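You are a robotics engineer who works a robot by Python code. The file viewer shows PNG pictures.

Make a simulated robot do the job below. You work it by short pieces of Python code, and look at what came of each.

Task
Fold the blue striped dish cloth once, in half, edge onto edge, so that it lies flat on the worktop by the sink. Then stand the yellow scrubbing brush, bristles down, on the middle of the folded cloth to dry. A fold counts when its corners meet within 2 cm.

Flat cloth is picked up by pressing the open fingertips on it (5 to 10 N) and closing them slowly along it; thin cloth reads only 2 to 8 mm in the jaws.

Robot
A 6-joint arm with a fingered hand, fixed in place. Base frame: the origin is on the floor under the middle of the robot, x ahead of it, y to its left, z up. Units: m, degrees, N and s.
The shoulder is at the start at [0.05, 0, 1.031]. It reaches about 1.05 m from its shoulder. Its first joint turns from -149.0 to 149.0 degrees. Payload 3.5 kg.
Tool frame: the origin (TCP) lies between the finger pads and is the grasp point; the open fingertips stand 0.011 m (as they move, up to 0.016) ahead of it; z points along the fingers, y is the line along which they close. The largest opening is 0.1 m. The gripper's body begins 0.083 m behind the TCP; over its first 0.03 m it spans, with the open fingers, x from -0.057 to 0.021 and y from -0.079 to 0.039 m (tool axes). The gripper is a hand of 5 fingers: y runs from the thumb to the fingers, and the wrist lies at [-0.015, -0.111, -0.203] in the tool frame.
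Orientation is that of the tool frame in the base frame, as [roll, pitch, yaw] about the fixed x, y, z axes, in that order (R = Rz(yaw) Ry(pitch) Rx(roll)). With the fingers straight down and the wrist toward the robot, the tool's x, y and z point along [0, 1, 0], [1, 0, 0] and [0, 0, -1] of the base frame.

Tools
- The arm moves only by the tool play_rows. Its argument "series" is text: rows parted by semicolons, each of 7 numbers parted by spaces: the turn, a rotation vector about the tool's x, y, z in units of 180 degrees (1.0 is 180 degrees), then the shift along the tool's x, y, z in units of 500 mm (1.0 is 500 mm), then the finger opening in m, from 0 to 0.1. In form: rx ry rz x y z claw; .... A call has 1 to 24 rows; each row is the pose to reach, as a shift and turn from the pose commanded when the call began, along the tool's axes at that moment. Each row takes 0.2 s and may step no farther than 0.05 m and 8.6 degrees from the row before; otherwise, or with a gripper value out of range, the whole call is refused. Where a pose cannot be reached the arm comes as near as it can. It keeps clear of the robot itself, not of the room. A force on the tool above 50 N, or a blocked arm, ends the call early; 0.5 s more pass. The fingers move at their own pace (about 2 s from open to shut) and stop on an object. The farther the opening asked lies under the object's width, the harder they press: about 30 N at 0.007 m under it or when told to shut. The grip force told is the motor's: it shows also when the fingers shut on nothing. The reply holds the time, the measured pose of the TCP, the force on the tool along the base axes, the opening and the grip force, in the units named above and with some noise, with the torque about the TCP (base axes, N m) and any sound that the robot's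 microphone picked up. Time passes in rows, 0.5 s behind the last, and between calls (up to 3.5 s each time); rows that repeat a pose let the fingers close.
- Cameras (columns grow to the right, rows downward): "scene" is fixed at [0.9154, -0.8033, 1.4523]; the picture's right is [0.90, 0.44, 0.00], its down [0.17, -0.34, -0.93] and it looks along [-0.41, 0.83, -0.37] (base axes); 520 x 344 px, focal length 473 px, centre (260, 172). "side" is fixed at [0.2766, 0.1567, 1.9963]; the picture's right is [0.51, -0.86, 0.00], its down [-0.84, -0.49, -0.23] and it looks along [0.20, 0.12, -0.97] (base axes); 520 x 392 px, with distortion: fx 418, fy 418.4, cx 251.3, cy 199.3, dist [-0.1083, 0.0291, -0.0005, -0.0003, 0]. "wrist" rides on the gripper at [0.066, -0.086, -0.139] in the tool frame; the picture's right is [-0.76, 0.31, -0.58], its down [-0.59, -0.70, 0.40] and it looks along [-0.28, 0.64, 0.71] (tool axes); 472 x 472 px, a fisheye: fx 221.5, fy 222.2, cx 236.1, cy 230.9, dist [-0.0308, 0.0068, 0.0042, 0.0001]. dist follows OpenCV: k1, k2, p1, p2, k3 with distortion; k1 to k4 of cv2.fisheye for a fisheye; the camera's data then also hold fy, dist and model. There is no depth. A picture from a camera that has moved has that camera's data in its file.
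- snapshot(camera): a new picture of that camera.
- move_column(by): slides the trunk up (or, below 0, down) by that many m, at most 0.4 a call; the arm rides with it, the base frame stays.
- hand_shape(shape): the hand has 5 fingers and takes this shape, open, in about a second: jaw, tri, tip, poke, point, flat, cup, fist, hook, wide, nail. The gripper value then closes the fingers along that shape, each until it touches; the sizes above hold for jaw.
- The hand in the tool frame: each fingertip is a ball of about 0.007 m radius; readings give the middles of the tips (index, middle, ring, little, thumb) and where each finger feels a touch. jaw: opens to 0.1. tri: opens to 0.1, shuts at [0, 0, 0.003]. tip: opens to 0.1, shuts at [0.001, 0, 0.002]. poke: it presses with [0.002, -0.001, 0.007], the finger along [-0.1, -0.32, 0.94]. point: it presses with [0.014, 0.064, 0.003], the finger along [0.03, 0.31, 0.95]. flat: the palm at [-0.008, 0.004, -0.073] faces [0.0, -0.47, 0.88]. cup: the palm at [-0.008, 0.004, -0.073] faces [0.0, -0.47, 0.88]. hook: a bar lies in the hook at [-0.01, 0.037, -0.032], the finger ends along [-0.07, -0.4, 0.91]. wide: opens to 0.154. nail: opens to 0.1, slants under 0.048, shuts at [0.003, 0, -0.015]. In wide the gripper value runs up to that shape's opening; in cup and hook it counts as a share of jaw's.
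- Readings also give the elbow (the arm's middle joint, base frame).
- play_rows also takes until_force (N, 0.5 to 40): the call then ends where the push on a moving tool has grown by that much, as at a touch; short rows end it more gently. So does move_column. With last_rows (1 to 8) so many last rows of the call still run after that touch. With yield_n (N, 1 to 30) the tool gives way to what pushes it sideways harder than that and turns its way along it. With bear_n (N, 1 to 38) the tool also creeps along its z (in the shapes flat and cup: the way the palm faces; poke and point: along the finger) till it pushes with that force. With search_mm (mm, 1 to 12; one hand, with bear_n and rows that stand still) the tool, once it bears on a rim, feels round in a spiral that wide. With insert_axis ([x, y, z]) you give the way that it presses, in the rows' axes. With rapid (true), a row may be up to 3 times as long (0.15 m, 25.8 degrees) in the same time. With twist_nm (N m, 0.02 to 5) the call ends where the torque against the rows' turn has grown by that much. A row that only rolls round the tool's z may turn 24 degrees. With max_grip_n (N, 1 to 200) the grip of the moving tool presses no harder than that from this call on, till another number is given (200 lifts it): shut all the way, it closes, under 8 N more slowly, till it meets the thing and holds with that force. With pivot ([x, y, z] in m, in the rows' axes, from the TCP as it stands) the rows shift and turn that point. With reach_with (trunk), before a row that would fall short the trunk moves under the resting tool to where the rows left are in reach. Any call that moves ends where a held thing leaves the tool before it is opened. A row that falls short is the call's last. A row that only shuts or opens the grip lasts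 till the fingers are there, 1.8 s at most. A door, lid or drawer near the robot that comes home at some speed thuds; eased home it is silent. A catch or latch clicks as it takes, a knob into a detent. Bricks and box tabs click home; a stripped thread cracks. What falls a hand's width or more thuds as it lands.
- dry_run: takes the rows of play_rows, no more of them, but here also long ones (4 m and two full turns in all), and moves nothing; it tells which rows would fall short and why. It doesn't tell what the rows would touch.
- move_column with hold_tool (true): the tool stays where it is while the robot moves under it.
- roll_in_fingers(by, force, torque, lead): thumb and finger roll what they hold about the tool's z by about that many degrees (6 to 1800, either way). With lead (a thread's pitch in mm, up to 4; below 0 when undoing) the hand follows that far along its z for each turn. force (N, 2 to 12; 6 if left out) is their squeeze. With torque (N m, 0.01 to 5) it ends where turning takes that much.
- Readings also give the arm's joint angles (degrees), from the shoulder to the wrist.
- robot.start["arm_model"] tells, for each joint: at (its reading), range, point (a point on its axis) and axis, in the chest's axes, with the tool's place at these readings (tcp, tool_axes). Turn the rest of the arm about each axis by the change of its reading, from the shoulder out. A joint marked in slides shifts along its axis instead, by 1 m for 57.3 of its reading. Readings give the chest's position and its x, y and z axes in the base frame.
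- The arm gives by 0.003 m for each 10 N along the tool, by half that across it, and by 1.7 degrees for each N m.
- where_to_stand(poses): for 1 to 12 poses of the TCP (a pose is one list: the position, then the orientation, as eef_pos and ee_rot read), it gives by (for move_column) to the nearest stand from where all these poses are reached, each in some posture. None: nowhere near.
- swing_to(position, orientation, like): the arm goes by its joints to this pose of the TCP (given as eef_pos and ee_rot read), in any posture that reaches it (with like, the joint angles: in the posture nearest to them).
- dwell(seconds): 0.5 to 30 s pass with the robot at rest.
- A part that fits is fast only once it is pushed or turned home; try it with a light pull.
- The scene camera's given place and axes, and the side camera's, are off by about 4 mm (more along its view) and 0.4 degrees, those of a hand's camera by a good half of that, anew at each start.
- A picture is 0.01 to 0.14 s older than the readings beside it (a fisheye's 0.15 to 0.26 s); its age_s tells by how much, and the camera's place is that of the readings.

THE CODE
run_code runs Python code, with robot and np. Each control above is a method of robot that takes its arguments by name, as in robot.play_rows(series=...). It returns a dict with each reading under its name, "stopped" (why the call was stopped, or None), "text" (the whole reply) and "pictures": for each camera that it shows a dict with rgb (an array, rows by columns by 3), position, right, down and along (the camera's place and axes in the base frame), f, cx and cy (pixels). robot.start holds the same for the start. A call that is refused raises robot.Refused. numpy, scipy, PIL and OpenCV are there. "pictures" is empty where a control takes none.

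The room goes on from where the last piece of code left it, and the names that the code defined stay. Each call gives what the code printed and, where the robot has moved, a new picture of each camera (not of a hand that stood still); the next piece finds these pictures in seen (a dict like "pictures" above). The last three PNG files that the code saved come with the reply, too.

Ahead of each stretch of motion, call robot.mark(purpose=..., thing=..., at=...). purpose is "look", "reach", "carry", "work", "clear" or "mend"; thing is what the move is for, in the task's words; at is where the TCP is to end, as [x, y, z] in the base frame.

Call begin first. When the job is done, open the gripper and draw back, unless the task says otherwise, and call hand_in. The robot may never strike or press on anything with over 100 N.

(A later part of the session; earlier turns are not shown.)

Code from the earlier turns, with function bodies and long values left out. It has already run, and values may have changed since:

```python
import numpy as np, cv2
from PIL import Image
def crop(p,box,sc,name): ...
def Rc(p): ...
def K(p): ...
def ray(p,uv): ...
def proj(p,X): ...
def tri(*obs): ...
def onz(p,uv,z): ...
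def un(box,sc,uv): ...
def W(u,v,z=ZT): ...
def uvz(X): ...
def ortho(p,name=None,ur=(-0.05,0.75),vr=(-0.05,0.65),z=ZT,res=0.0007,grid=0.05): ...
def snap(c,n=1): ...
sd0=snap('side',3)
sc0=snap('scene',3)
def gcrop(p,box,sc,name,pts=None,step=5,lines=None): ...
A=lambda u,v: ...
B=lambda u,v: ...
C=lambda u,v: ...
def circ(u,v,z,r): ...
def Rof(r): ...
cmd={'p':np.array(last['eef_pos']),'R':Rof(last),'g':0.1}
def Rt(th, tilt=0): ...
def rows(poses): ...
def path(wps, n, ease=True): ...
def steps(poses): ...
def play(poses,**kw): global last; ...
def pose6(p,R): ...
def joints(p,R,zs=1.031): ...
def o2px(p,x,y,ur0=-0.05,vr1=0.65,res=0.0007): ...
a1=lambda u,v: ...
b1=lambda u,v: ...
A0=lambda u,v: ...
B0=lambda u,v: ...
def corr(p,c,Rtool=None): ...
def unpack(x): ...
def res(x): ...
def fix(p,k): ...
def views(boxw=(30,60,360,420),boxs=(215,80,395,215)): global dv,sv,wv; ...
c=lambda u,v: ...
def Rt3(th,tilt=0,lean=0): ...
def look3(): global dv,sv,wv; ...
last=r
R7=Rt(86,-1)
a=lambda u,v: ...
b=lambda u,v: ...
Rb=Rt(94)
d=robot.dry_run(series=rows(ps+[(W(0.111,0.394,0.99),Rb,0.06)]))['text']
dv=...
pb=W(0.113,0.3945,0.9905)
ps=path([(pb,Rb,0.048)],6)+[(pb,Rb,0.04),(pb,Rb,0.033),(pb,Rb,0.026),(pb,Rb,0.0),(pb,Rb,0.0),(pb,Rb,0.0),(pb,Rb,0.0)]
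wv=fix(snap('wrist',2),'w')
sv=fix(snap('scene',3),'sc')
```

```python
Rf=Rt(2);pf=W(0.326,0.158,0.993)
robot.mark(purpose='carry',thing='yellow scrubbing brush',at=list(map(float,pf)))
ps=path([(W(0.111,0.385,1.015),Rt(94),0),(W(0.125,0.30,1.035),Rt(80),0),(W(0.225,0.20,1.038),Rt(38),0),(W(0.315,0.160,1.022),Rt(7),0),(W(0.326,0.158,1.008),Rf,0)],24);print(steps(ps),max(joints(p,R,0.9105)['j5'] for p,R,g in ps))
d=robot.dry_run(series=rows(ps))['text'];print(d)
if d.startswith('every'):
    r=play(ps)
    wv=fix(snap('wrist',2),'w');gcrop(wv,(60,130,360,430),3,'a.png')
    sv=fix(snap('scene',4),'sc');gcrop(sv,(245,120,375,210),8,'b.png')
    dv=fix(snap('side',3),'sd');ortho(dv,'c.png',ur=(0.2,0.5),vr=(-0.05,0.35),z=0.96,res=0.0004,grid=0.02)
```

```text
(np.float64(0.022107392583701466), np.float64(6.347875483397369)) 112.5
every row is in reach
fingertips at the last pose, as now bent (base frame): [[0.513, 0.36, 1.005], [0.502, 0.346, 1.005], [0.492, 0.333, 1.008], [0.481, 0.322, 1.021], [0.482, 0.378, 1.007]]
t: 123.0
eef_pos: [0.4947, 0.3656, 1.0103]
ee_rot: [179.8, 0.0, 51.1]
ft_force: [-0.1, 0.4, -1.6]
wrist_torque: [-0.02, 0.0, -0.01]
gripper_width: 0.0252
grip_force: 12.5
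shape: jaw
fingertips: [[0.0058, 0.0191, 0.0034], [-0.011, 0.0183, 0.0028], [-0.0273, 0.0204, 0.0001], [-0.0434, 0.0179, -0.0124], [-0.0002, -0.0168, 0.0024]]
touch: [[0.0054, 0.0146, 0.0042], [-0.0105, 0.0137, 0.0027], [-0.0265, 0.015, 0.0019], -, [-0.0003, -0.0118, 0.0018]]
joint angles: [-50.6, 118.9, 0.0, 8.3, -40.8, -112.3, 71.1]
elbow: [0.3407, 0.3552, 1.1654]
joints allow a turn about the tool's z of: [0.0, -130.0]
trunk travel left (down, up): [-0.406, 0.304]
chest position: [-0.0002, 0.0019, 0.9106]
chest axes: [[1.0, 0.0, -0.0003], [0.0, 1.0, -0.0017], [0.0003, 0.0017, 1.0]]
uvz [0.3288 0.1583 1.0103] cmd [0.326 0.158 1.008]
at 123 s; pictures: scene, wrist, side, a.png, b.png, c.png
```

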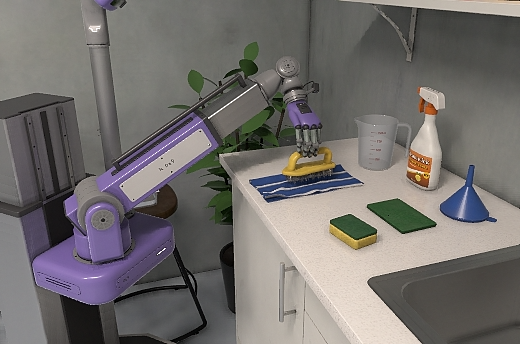

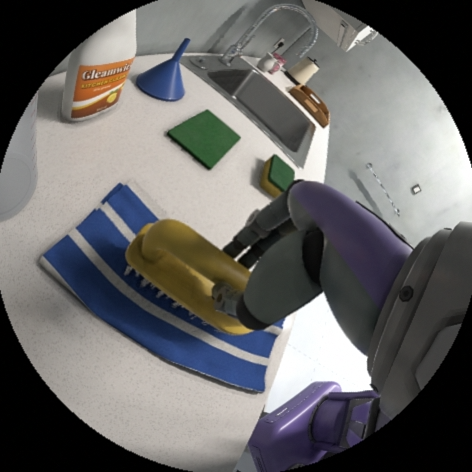

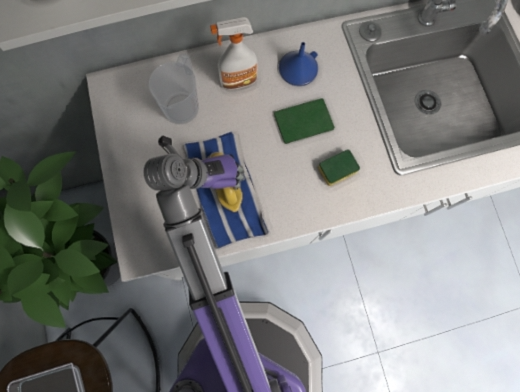

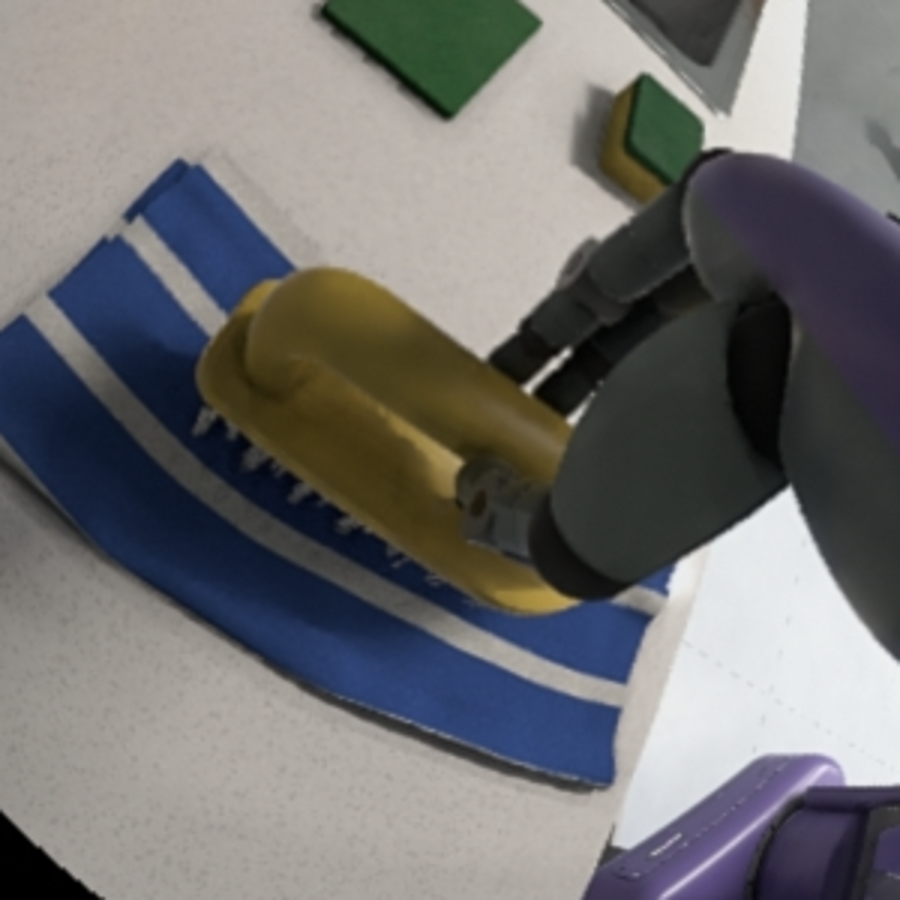

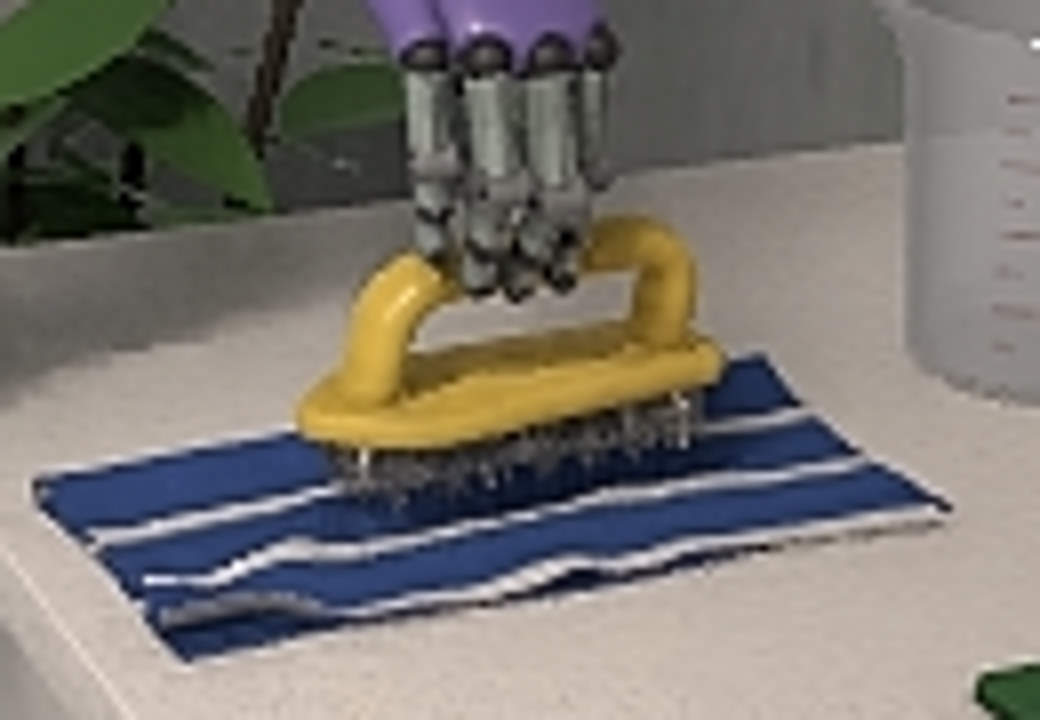

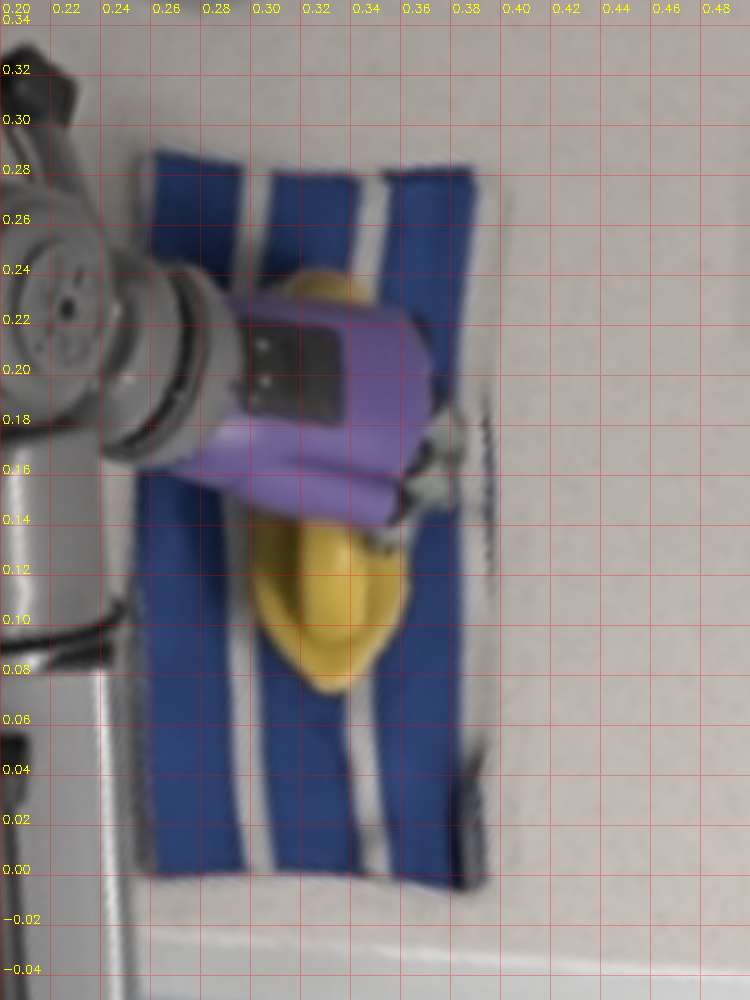

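```python
cmd.update(p=np.array(last['eef_pos']),R=Rof(last))
Rf=Rt(0.5)
robot.mark(purpose='carry',thing='yellow scrubbing brush',at=list(map(float,W(0.3255,0.157,0.992))))
ps=path([(W(0.3255,0.157,1.001),Rf,0),(W(0.3255,0.157,0.987),Rf,0)],8,ease=False)
r=play(ps,until_force=2.5)
sv=fix(snap('scene',4),'sc');gcrop(sv,(245,120,375,210),8,'b.png')
```

```text
t: 125.1
eef_pos: [0.4906, 0.3689, 0.9926]
ee_rot: [-179.9, 0.0, 49.7]
ft_force: [0.3, 0.0, 0.0]
wrist_torque: [-0.05, -0.02, 0.0]
gripper_width: 0.0255
grip_force: 12.3
shape: jaw
fingertips: [[0.0058, 0.0191, 0.0034], [-0.011, 0.0183, 0.0028], [-0.0273, 0.0193, 0.0005], [-0.0434, 0.0179, -0.0124], [0.0, -0.0184, 0.0019]]
touch: [[0.006, 0.0145, 0.0039], [-0.0123, 0.0141, 0.0028], [-0.0275, 0.0139, 0.0017], -, [0.0002, -0.0116, 0.0021]]
joint angles: [-51.0, 117.5, 0.0, 8.0, -40.4, -112.3, 73.7]
elbow: [0.3412, 0.358, 1.1488]
joints allow a turn about the tool's z of: [0.0, -130.0]
trunk travel left (down, up): [-0.406, 0.304]
chest position: [-0.0003, 0.0019, 0.9106]
chest axes: [[1.0, 0.0, -0.0003], [0.0, 1.0, -0.0016], [0.0003, 0.0016, 1.0]]
stopped in row 8: the force on the tool changed by as much as was asked; the commanded pose now lies on the row's line, as far along as the tool got
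uvz [0.3236 0.1581 0.9926] cmd [0.3236 0.1581 0.9926]
at 125 s; pictures: scene, wrist, side, b.png
```

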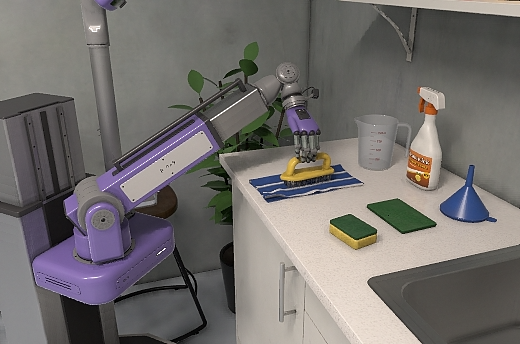

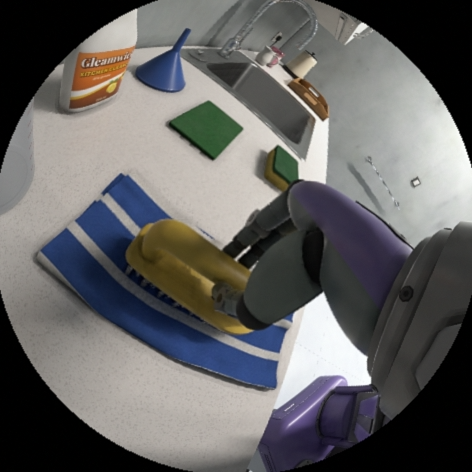

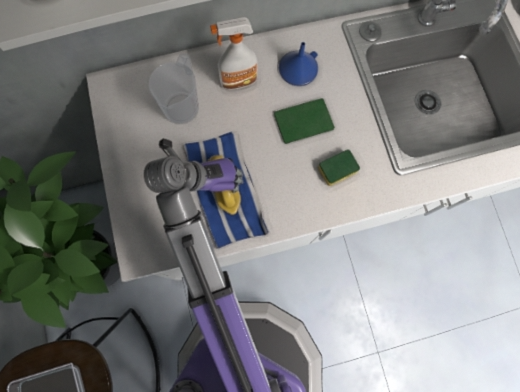

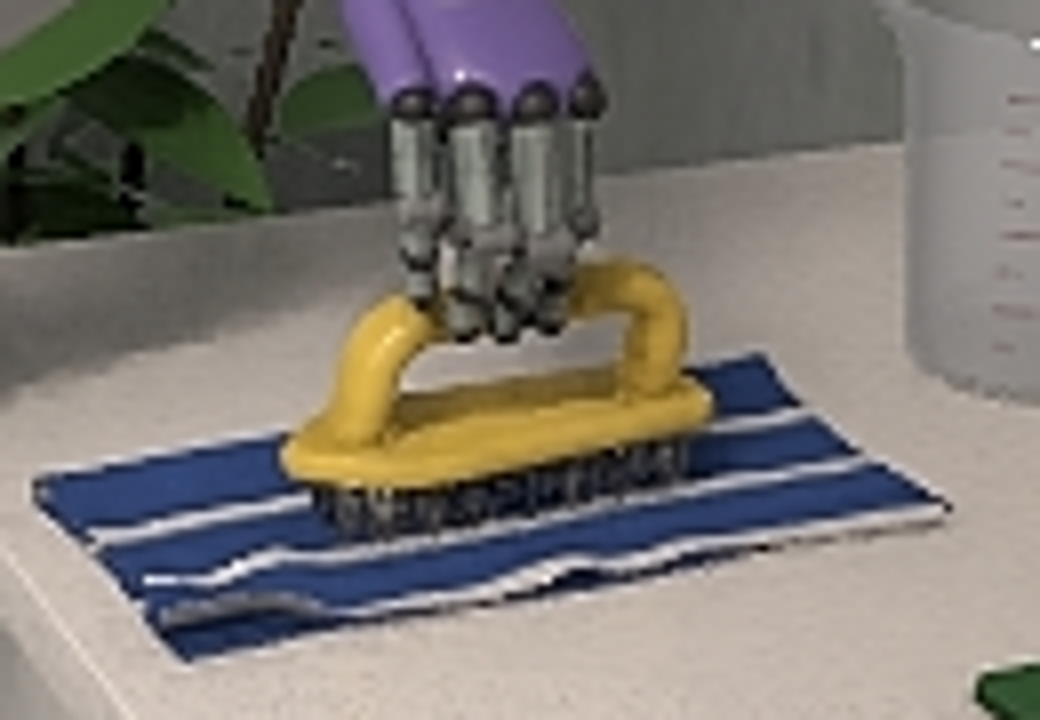

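```python
p0=cmd['p'].copy();R0=cmd['R'];pe=W(0.17,0.13,1.10)
robot.mark(purpose='clear',thing='yellow scrubbing brush',at=list(map(float,pe)))
ps=[(p0,R0,0.036),(p0,R0,0.047),(p0+[0,0,0.002],R0,0.058)]
save=dict(cmd);cmd.update(p=ps[-1][0],g=0.058)
ps+=path([(W(0.3236,0.158,1.025),Rt(4,3),0.075),(W(0.28,0.15,1.07),Rt(22,3),0.09),(pe,Rt(52),0.1)],15);cmd.update(save)
print(steps(ps),max(joints(p,R,0.9105)['j5'] for p,R,g in ps))
d=robot.dry_run(series=rows(ps))['text'];print(d)
if d.startswith('every'):
    r=play(ps)
    wv=fix(snap('wrist',3),'w');sv=fix(snap('scene',6),'sc');dv=fix(snap('side',6),'sd')
    gcrop(sv,(245,135,375,210),9,'b.png')
    ortho(dv,'c.png',ur=(0.2,0.5),vr=(-0.05,0.35),z=0.913,res=0.0004,grid=0.02)
    ortho(wv,'a.png',ur=(0.2,0.5),vr=(-0.05,0.35),z=0.913,res=0.0004,grid=0.02)
```

```text
(np.float64(0.018494408524398997), np.float64(5.279512462268582)) 113.4
every row is in reach
fingertips at the last pose, as now bent (base frame): [[0.374, 0.458, 1.095], [0.378, 0.441, 1.096], [0.381, 0.425, 1.099], [0.383, 0.409, 1.111], [0.339, 0.445, 1.097]]
t: 130.4
eef_pos: [0.3567, 0.4489, 1.0984]
ee_rot: [180.0, 0.1, 100.7]
ft_force: [0.2, 0.2, -0.1]
wrist_torque: [-0.01, -0.04, 0.02]
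gripper_width: 0.0995
grip_force: 0.0
shape: jaw
fingertips: [[0.0061, 0.0546, 0.0006], [-0.0109, 0.0559, 0.0034], [-0.0275, 0.0572, -0.0001], [-0.0438, 0.0531, -0.021], [0.0001, -0.0571, 0.0031]]
joint angles: [-64.0, 130.6, 0.0, 7.0, -30.0, -104.2, 38.9]
elbow: [0.2175, 0.3426, 1.2358]
joints allow a turn about the tool's z of: [20.0, -90.0]
trunk travel left (down, up): [-0.406, 0.304]
chest position: [-0.0005, 0.0019, 0.9106]
chest axes: [[1.0, 0.0, 0.0], [0.0, 1.0, -0.0017], [0.0, 0.0017, 1.0]]
uvz [0.17   0.1306 1.0984] cmd [0.17 0.13 1.1 ]
at 130 s; pictures: scene, wrist, side, b.png, c.png, a.png
```

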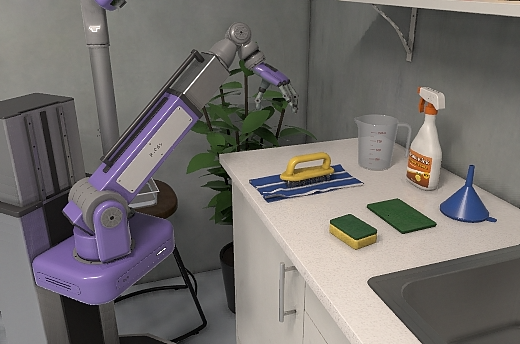

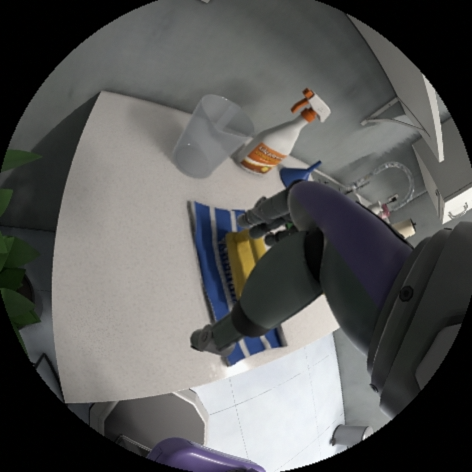

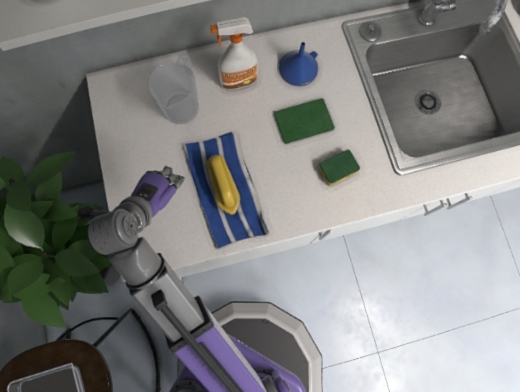

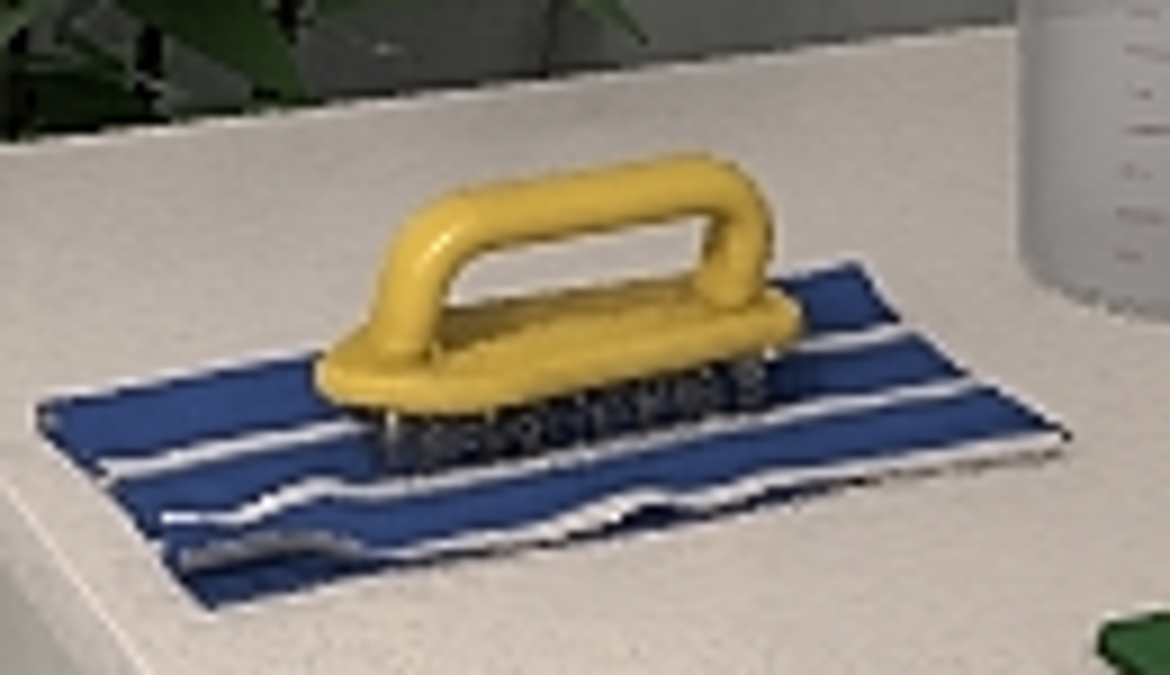

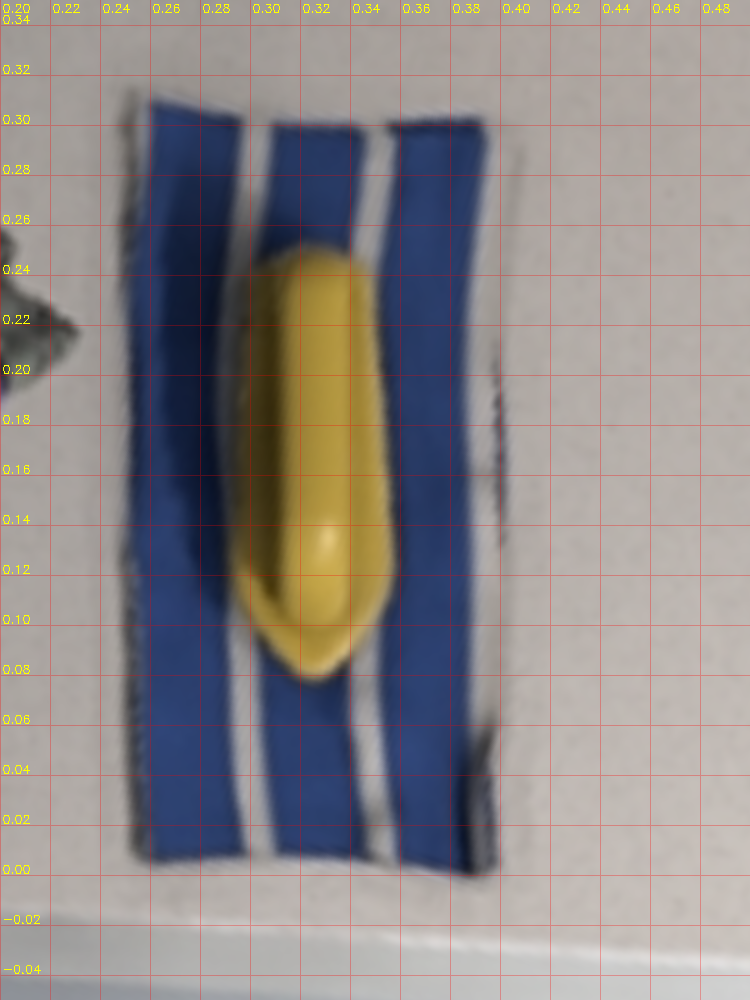

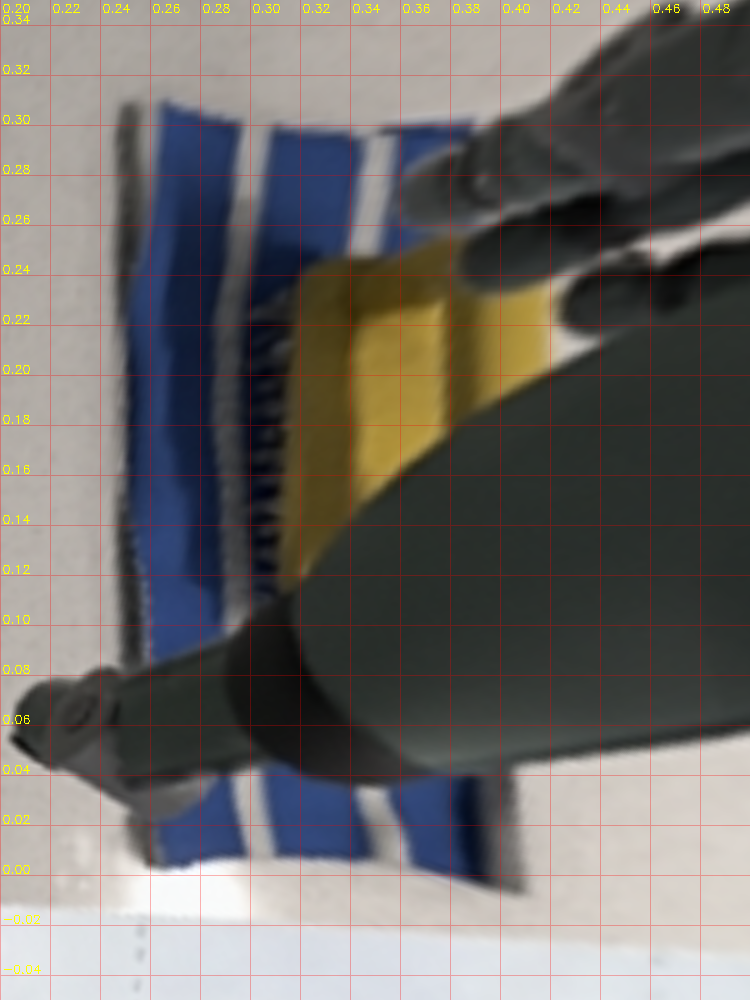

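```python
q=dict(dv);q['rgb']=(255*np.clip((dv['rgb'].astype(float)-40)/170.,0,1)).astype(np.uint8)
gcrop(q,(215,120,250,150),25,'a.png')
q=dict(sv);q['rgb']=(255*np.clip((sv['rgb'].astype(float)-20)/215.,0,1)).astype(np.uint8)
gcrop(q,(338,170,373,195),25,'b.png')
dif=lambda p,q_:np.clip(np.abs(p['rgb'].astype(int)-q_['rgb'].astype(int))*3,0,255).astype(np.uint8)
Image.fromarray(np.vstack([dif(dv,sd0),dif(sv,sc0)])).save('c.png')
wtip=proj(wv,W(0.41,-0.008,0.913))[0]
X,e=tri((dv,a(585,615)),(sv,b(265,370)),(wv,wtip));print(uvz(X),e,np.linalg.norm(X-W(0.3997,0.002,0.911)))
```

```text
[ 0.3948 -0.0032  0.9245] [0.0021, 0.0018, 0.002] 0.01525432183080967
at 130 s; pictures: a.png, b.png, c.png
```

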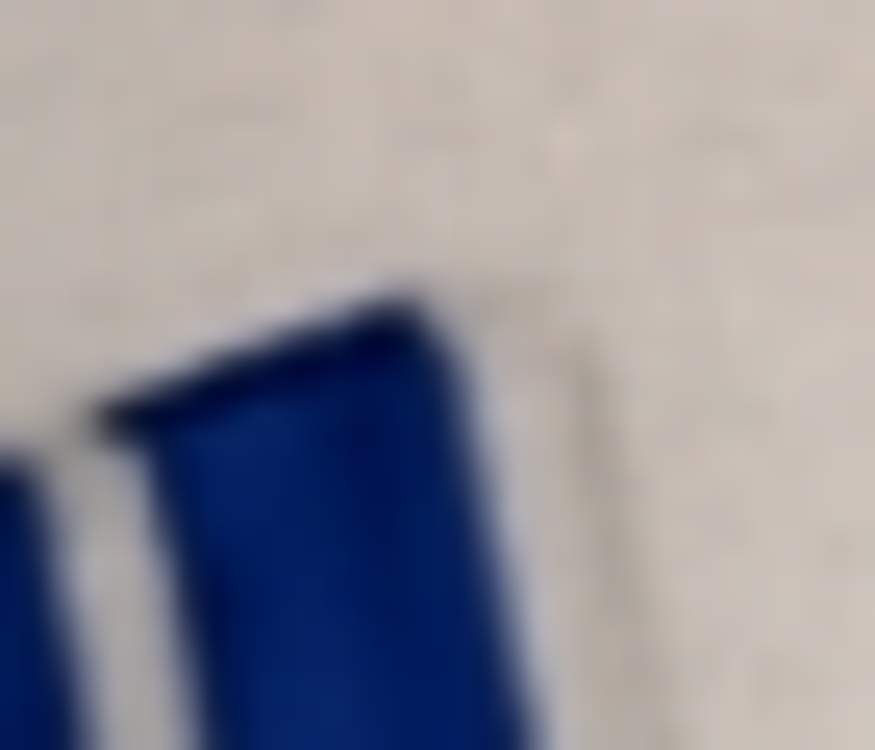

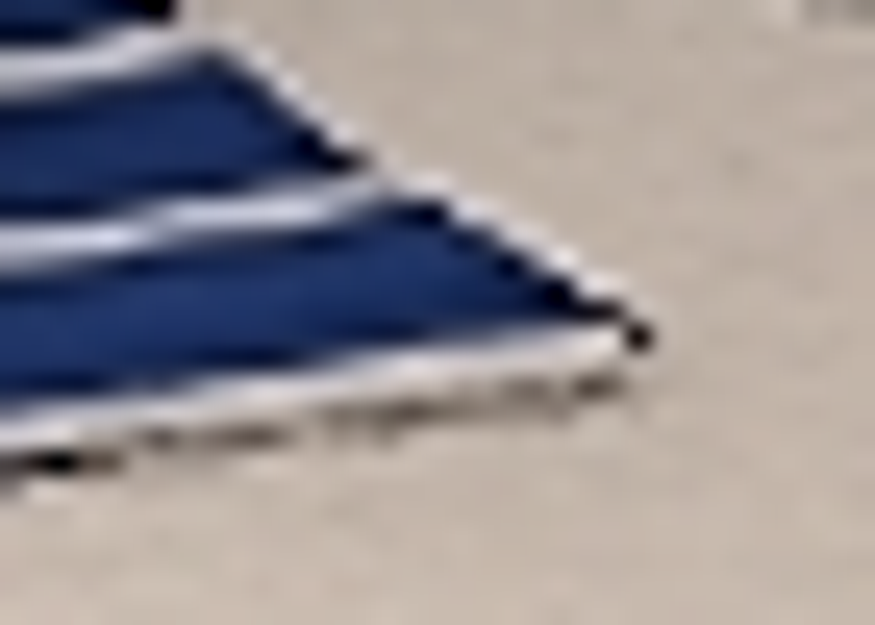

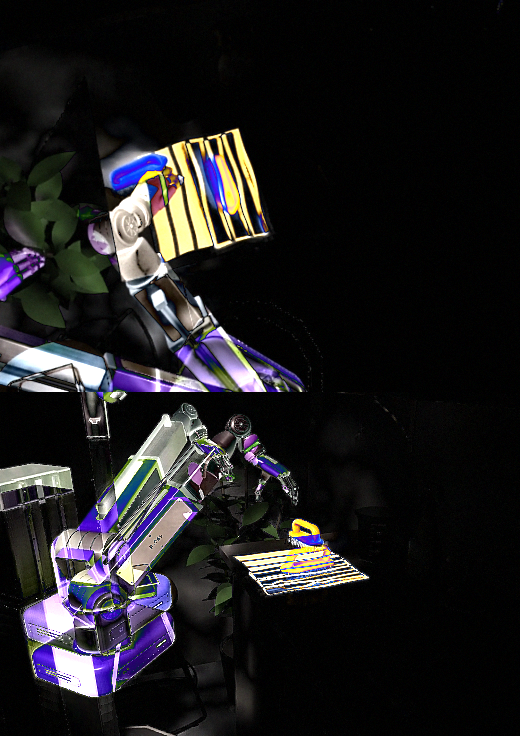

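Request:
hand_in()

```text
Handed in.
```

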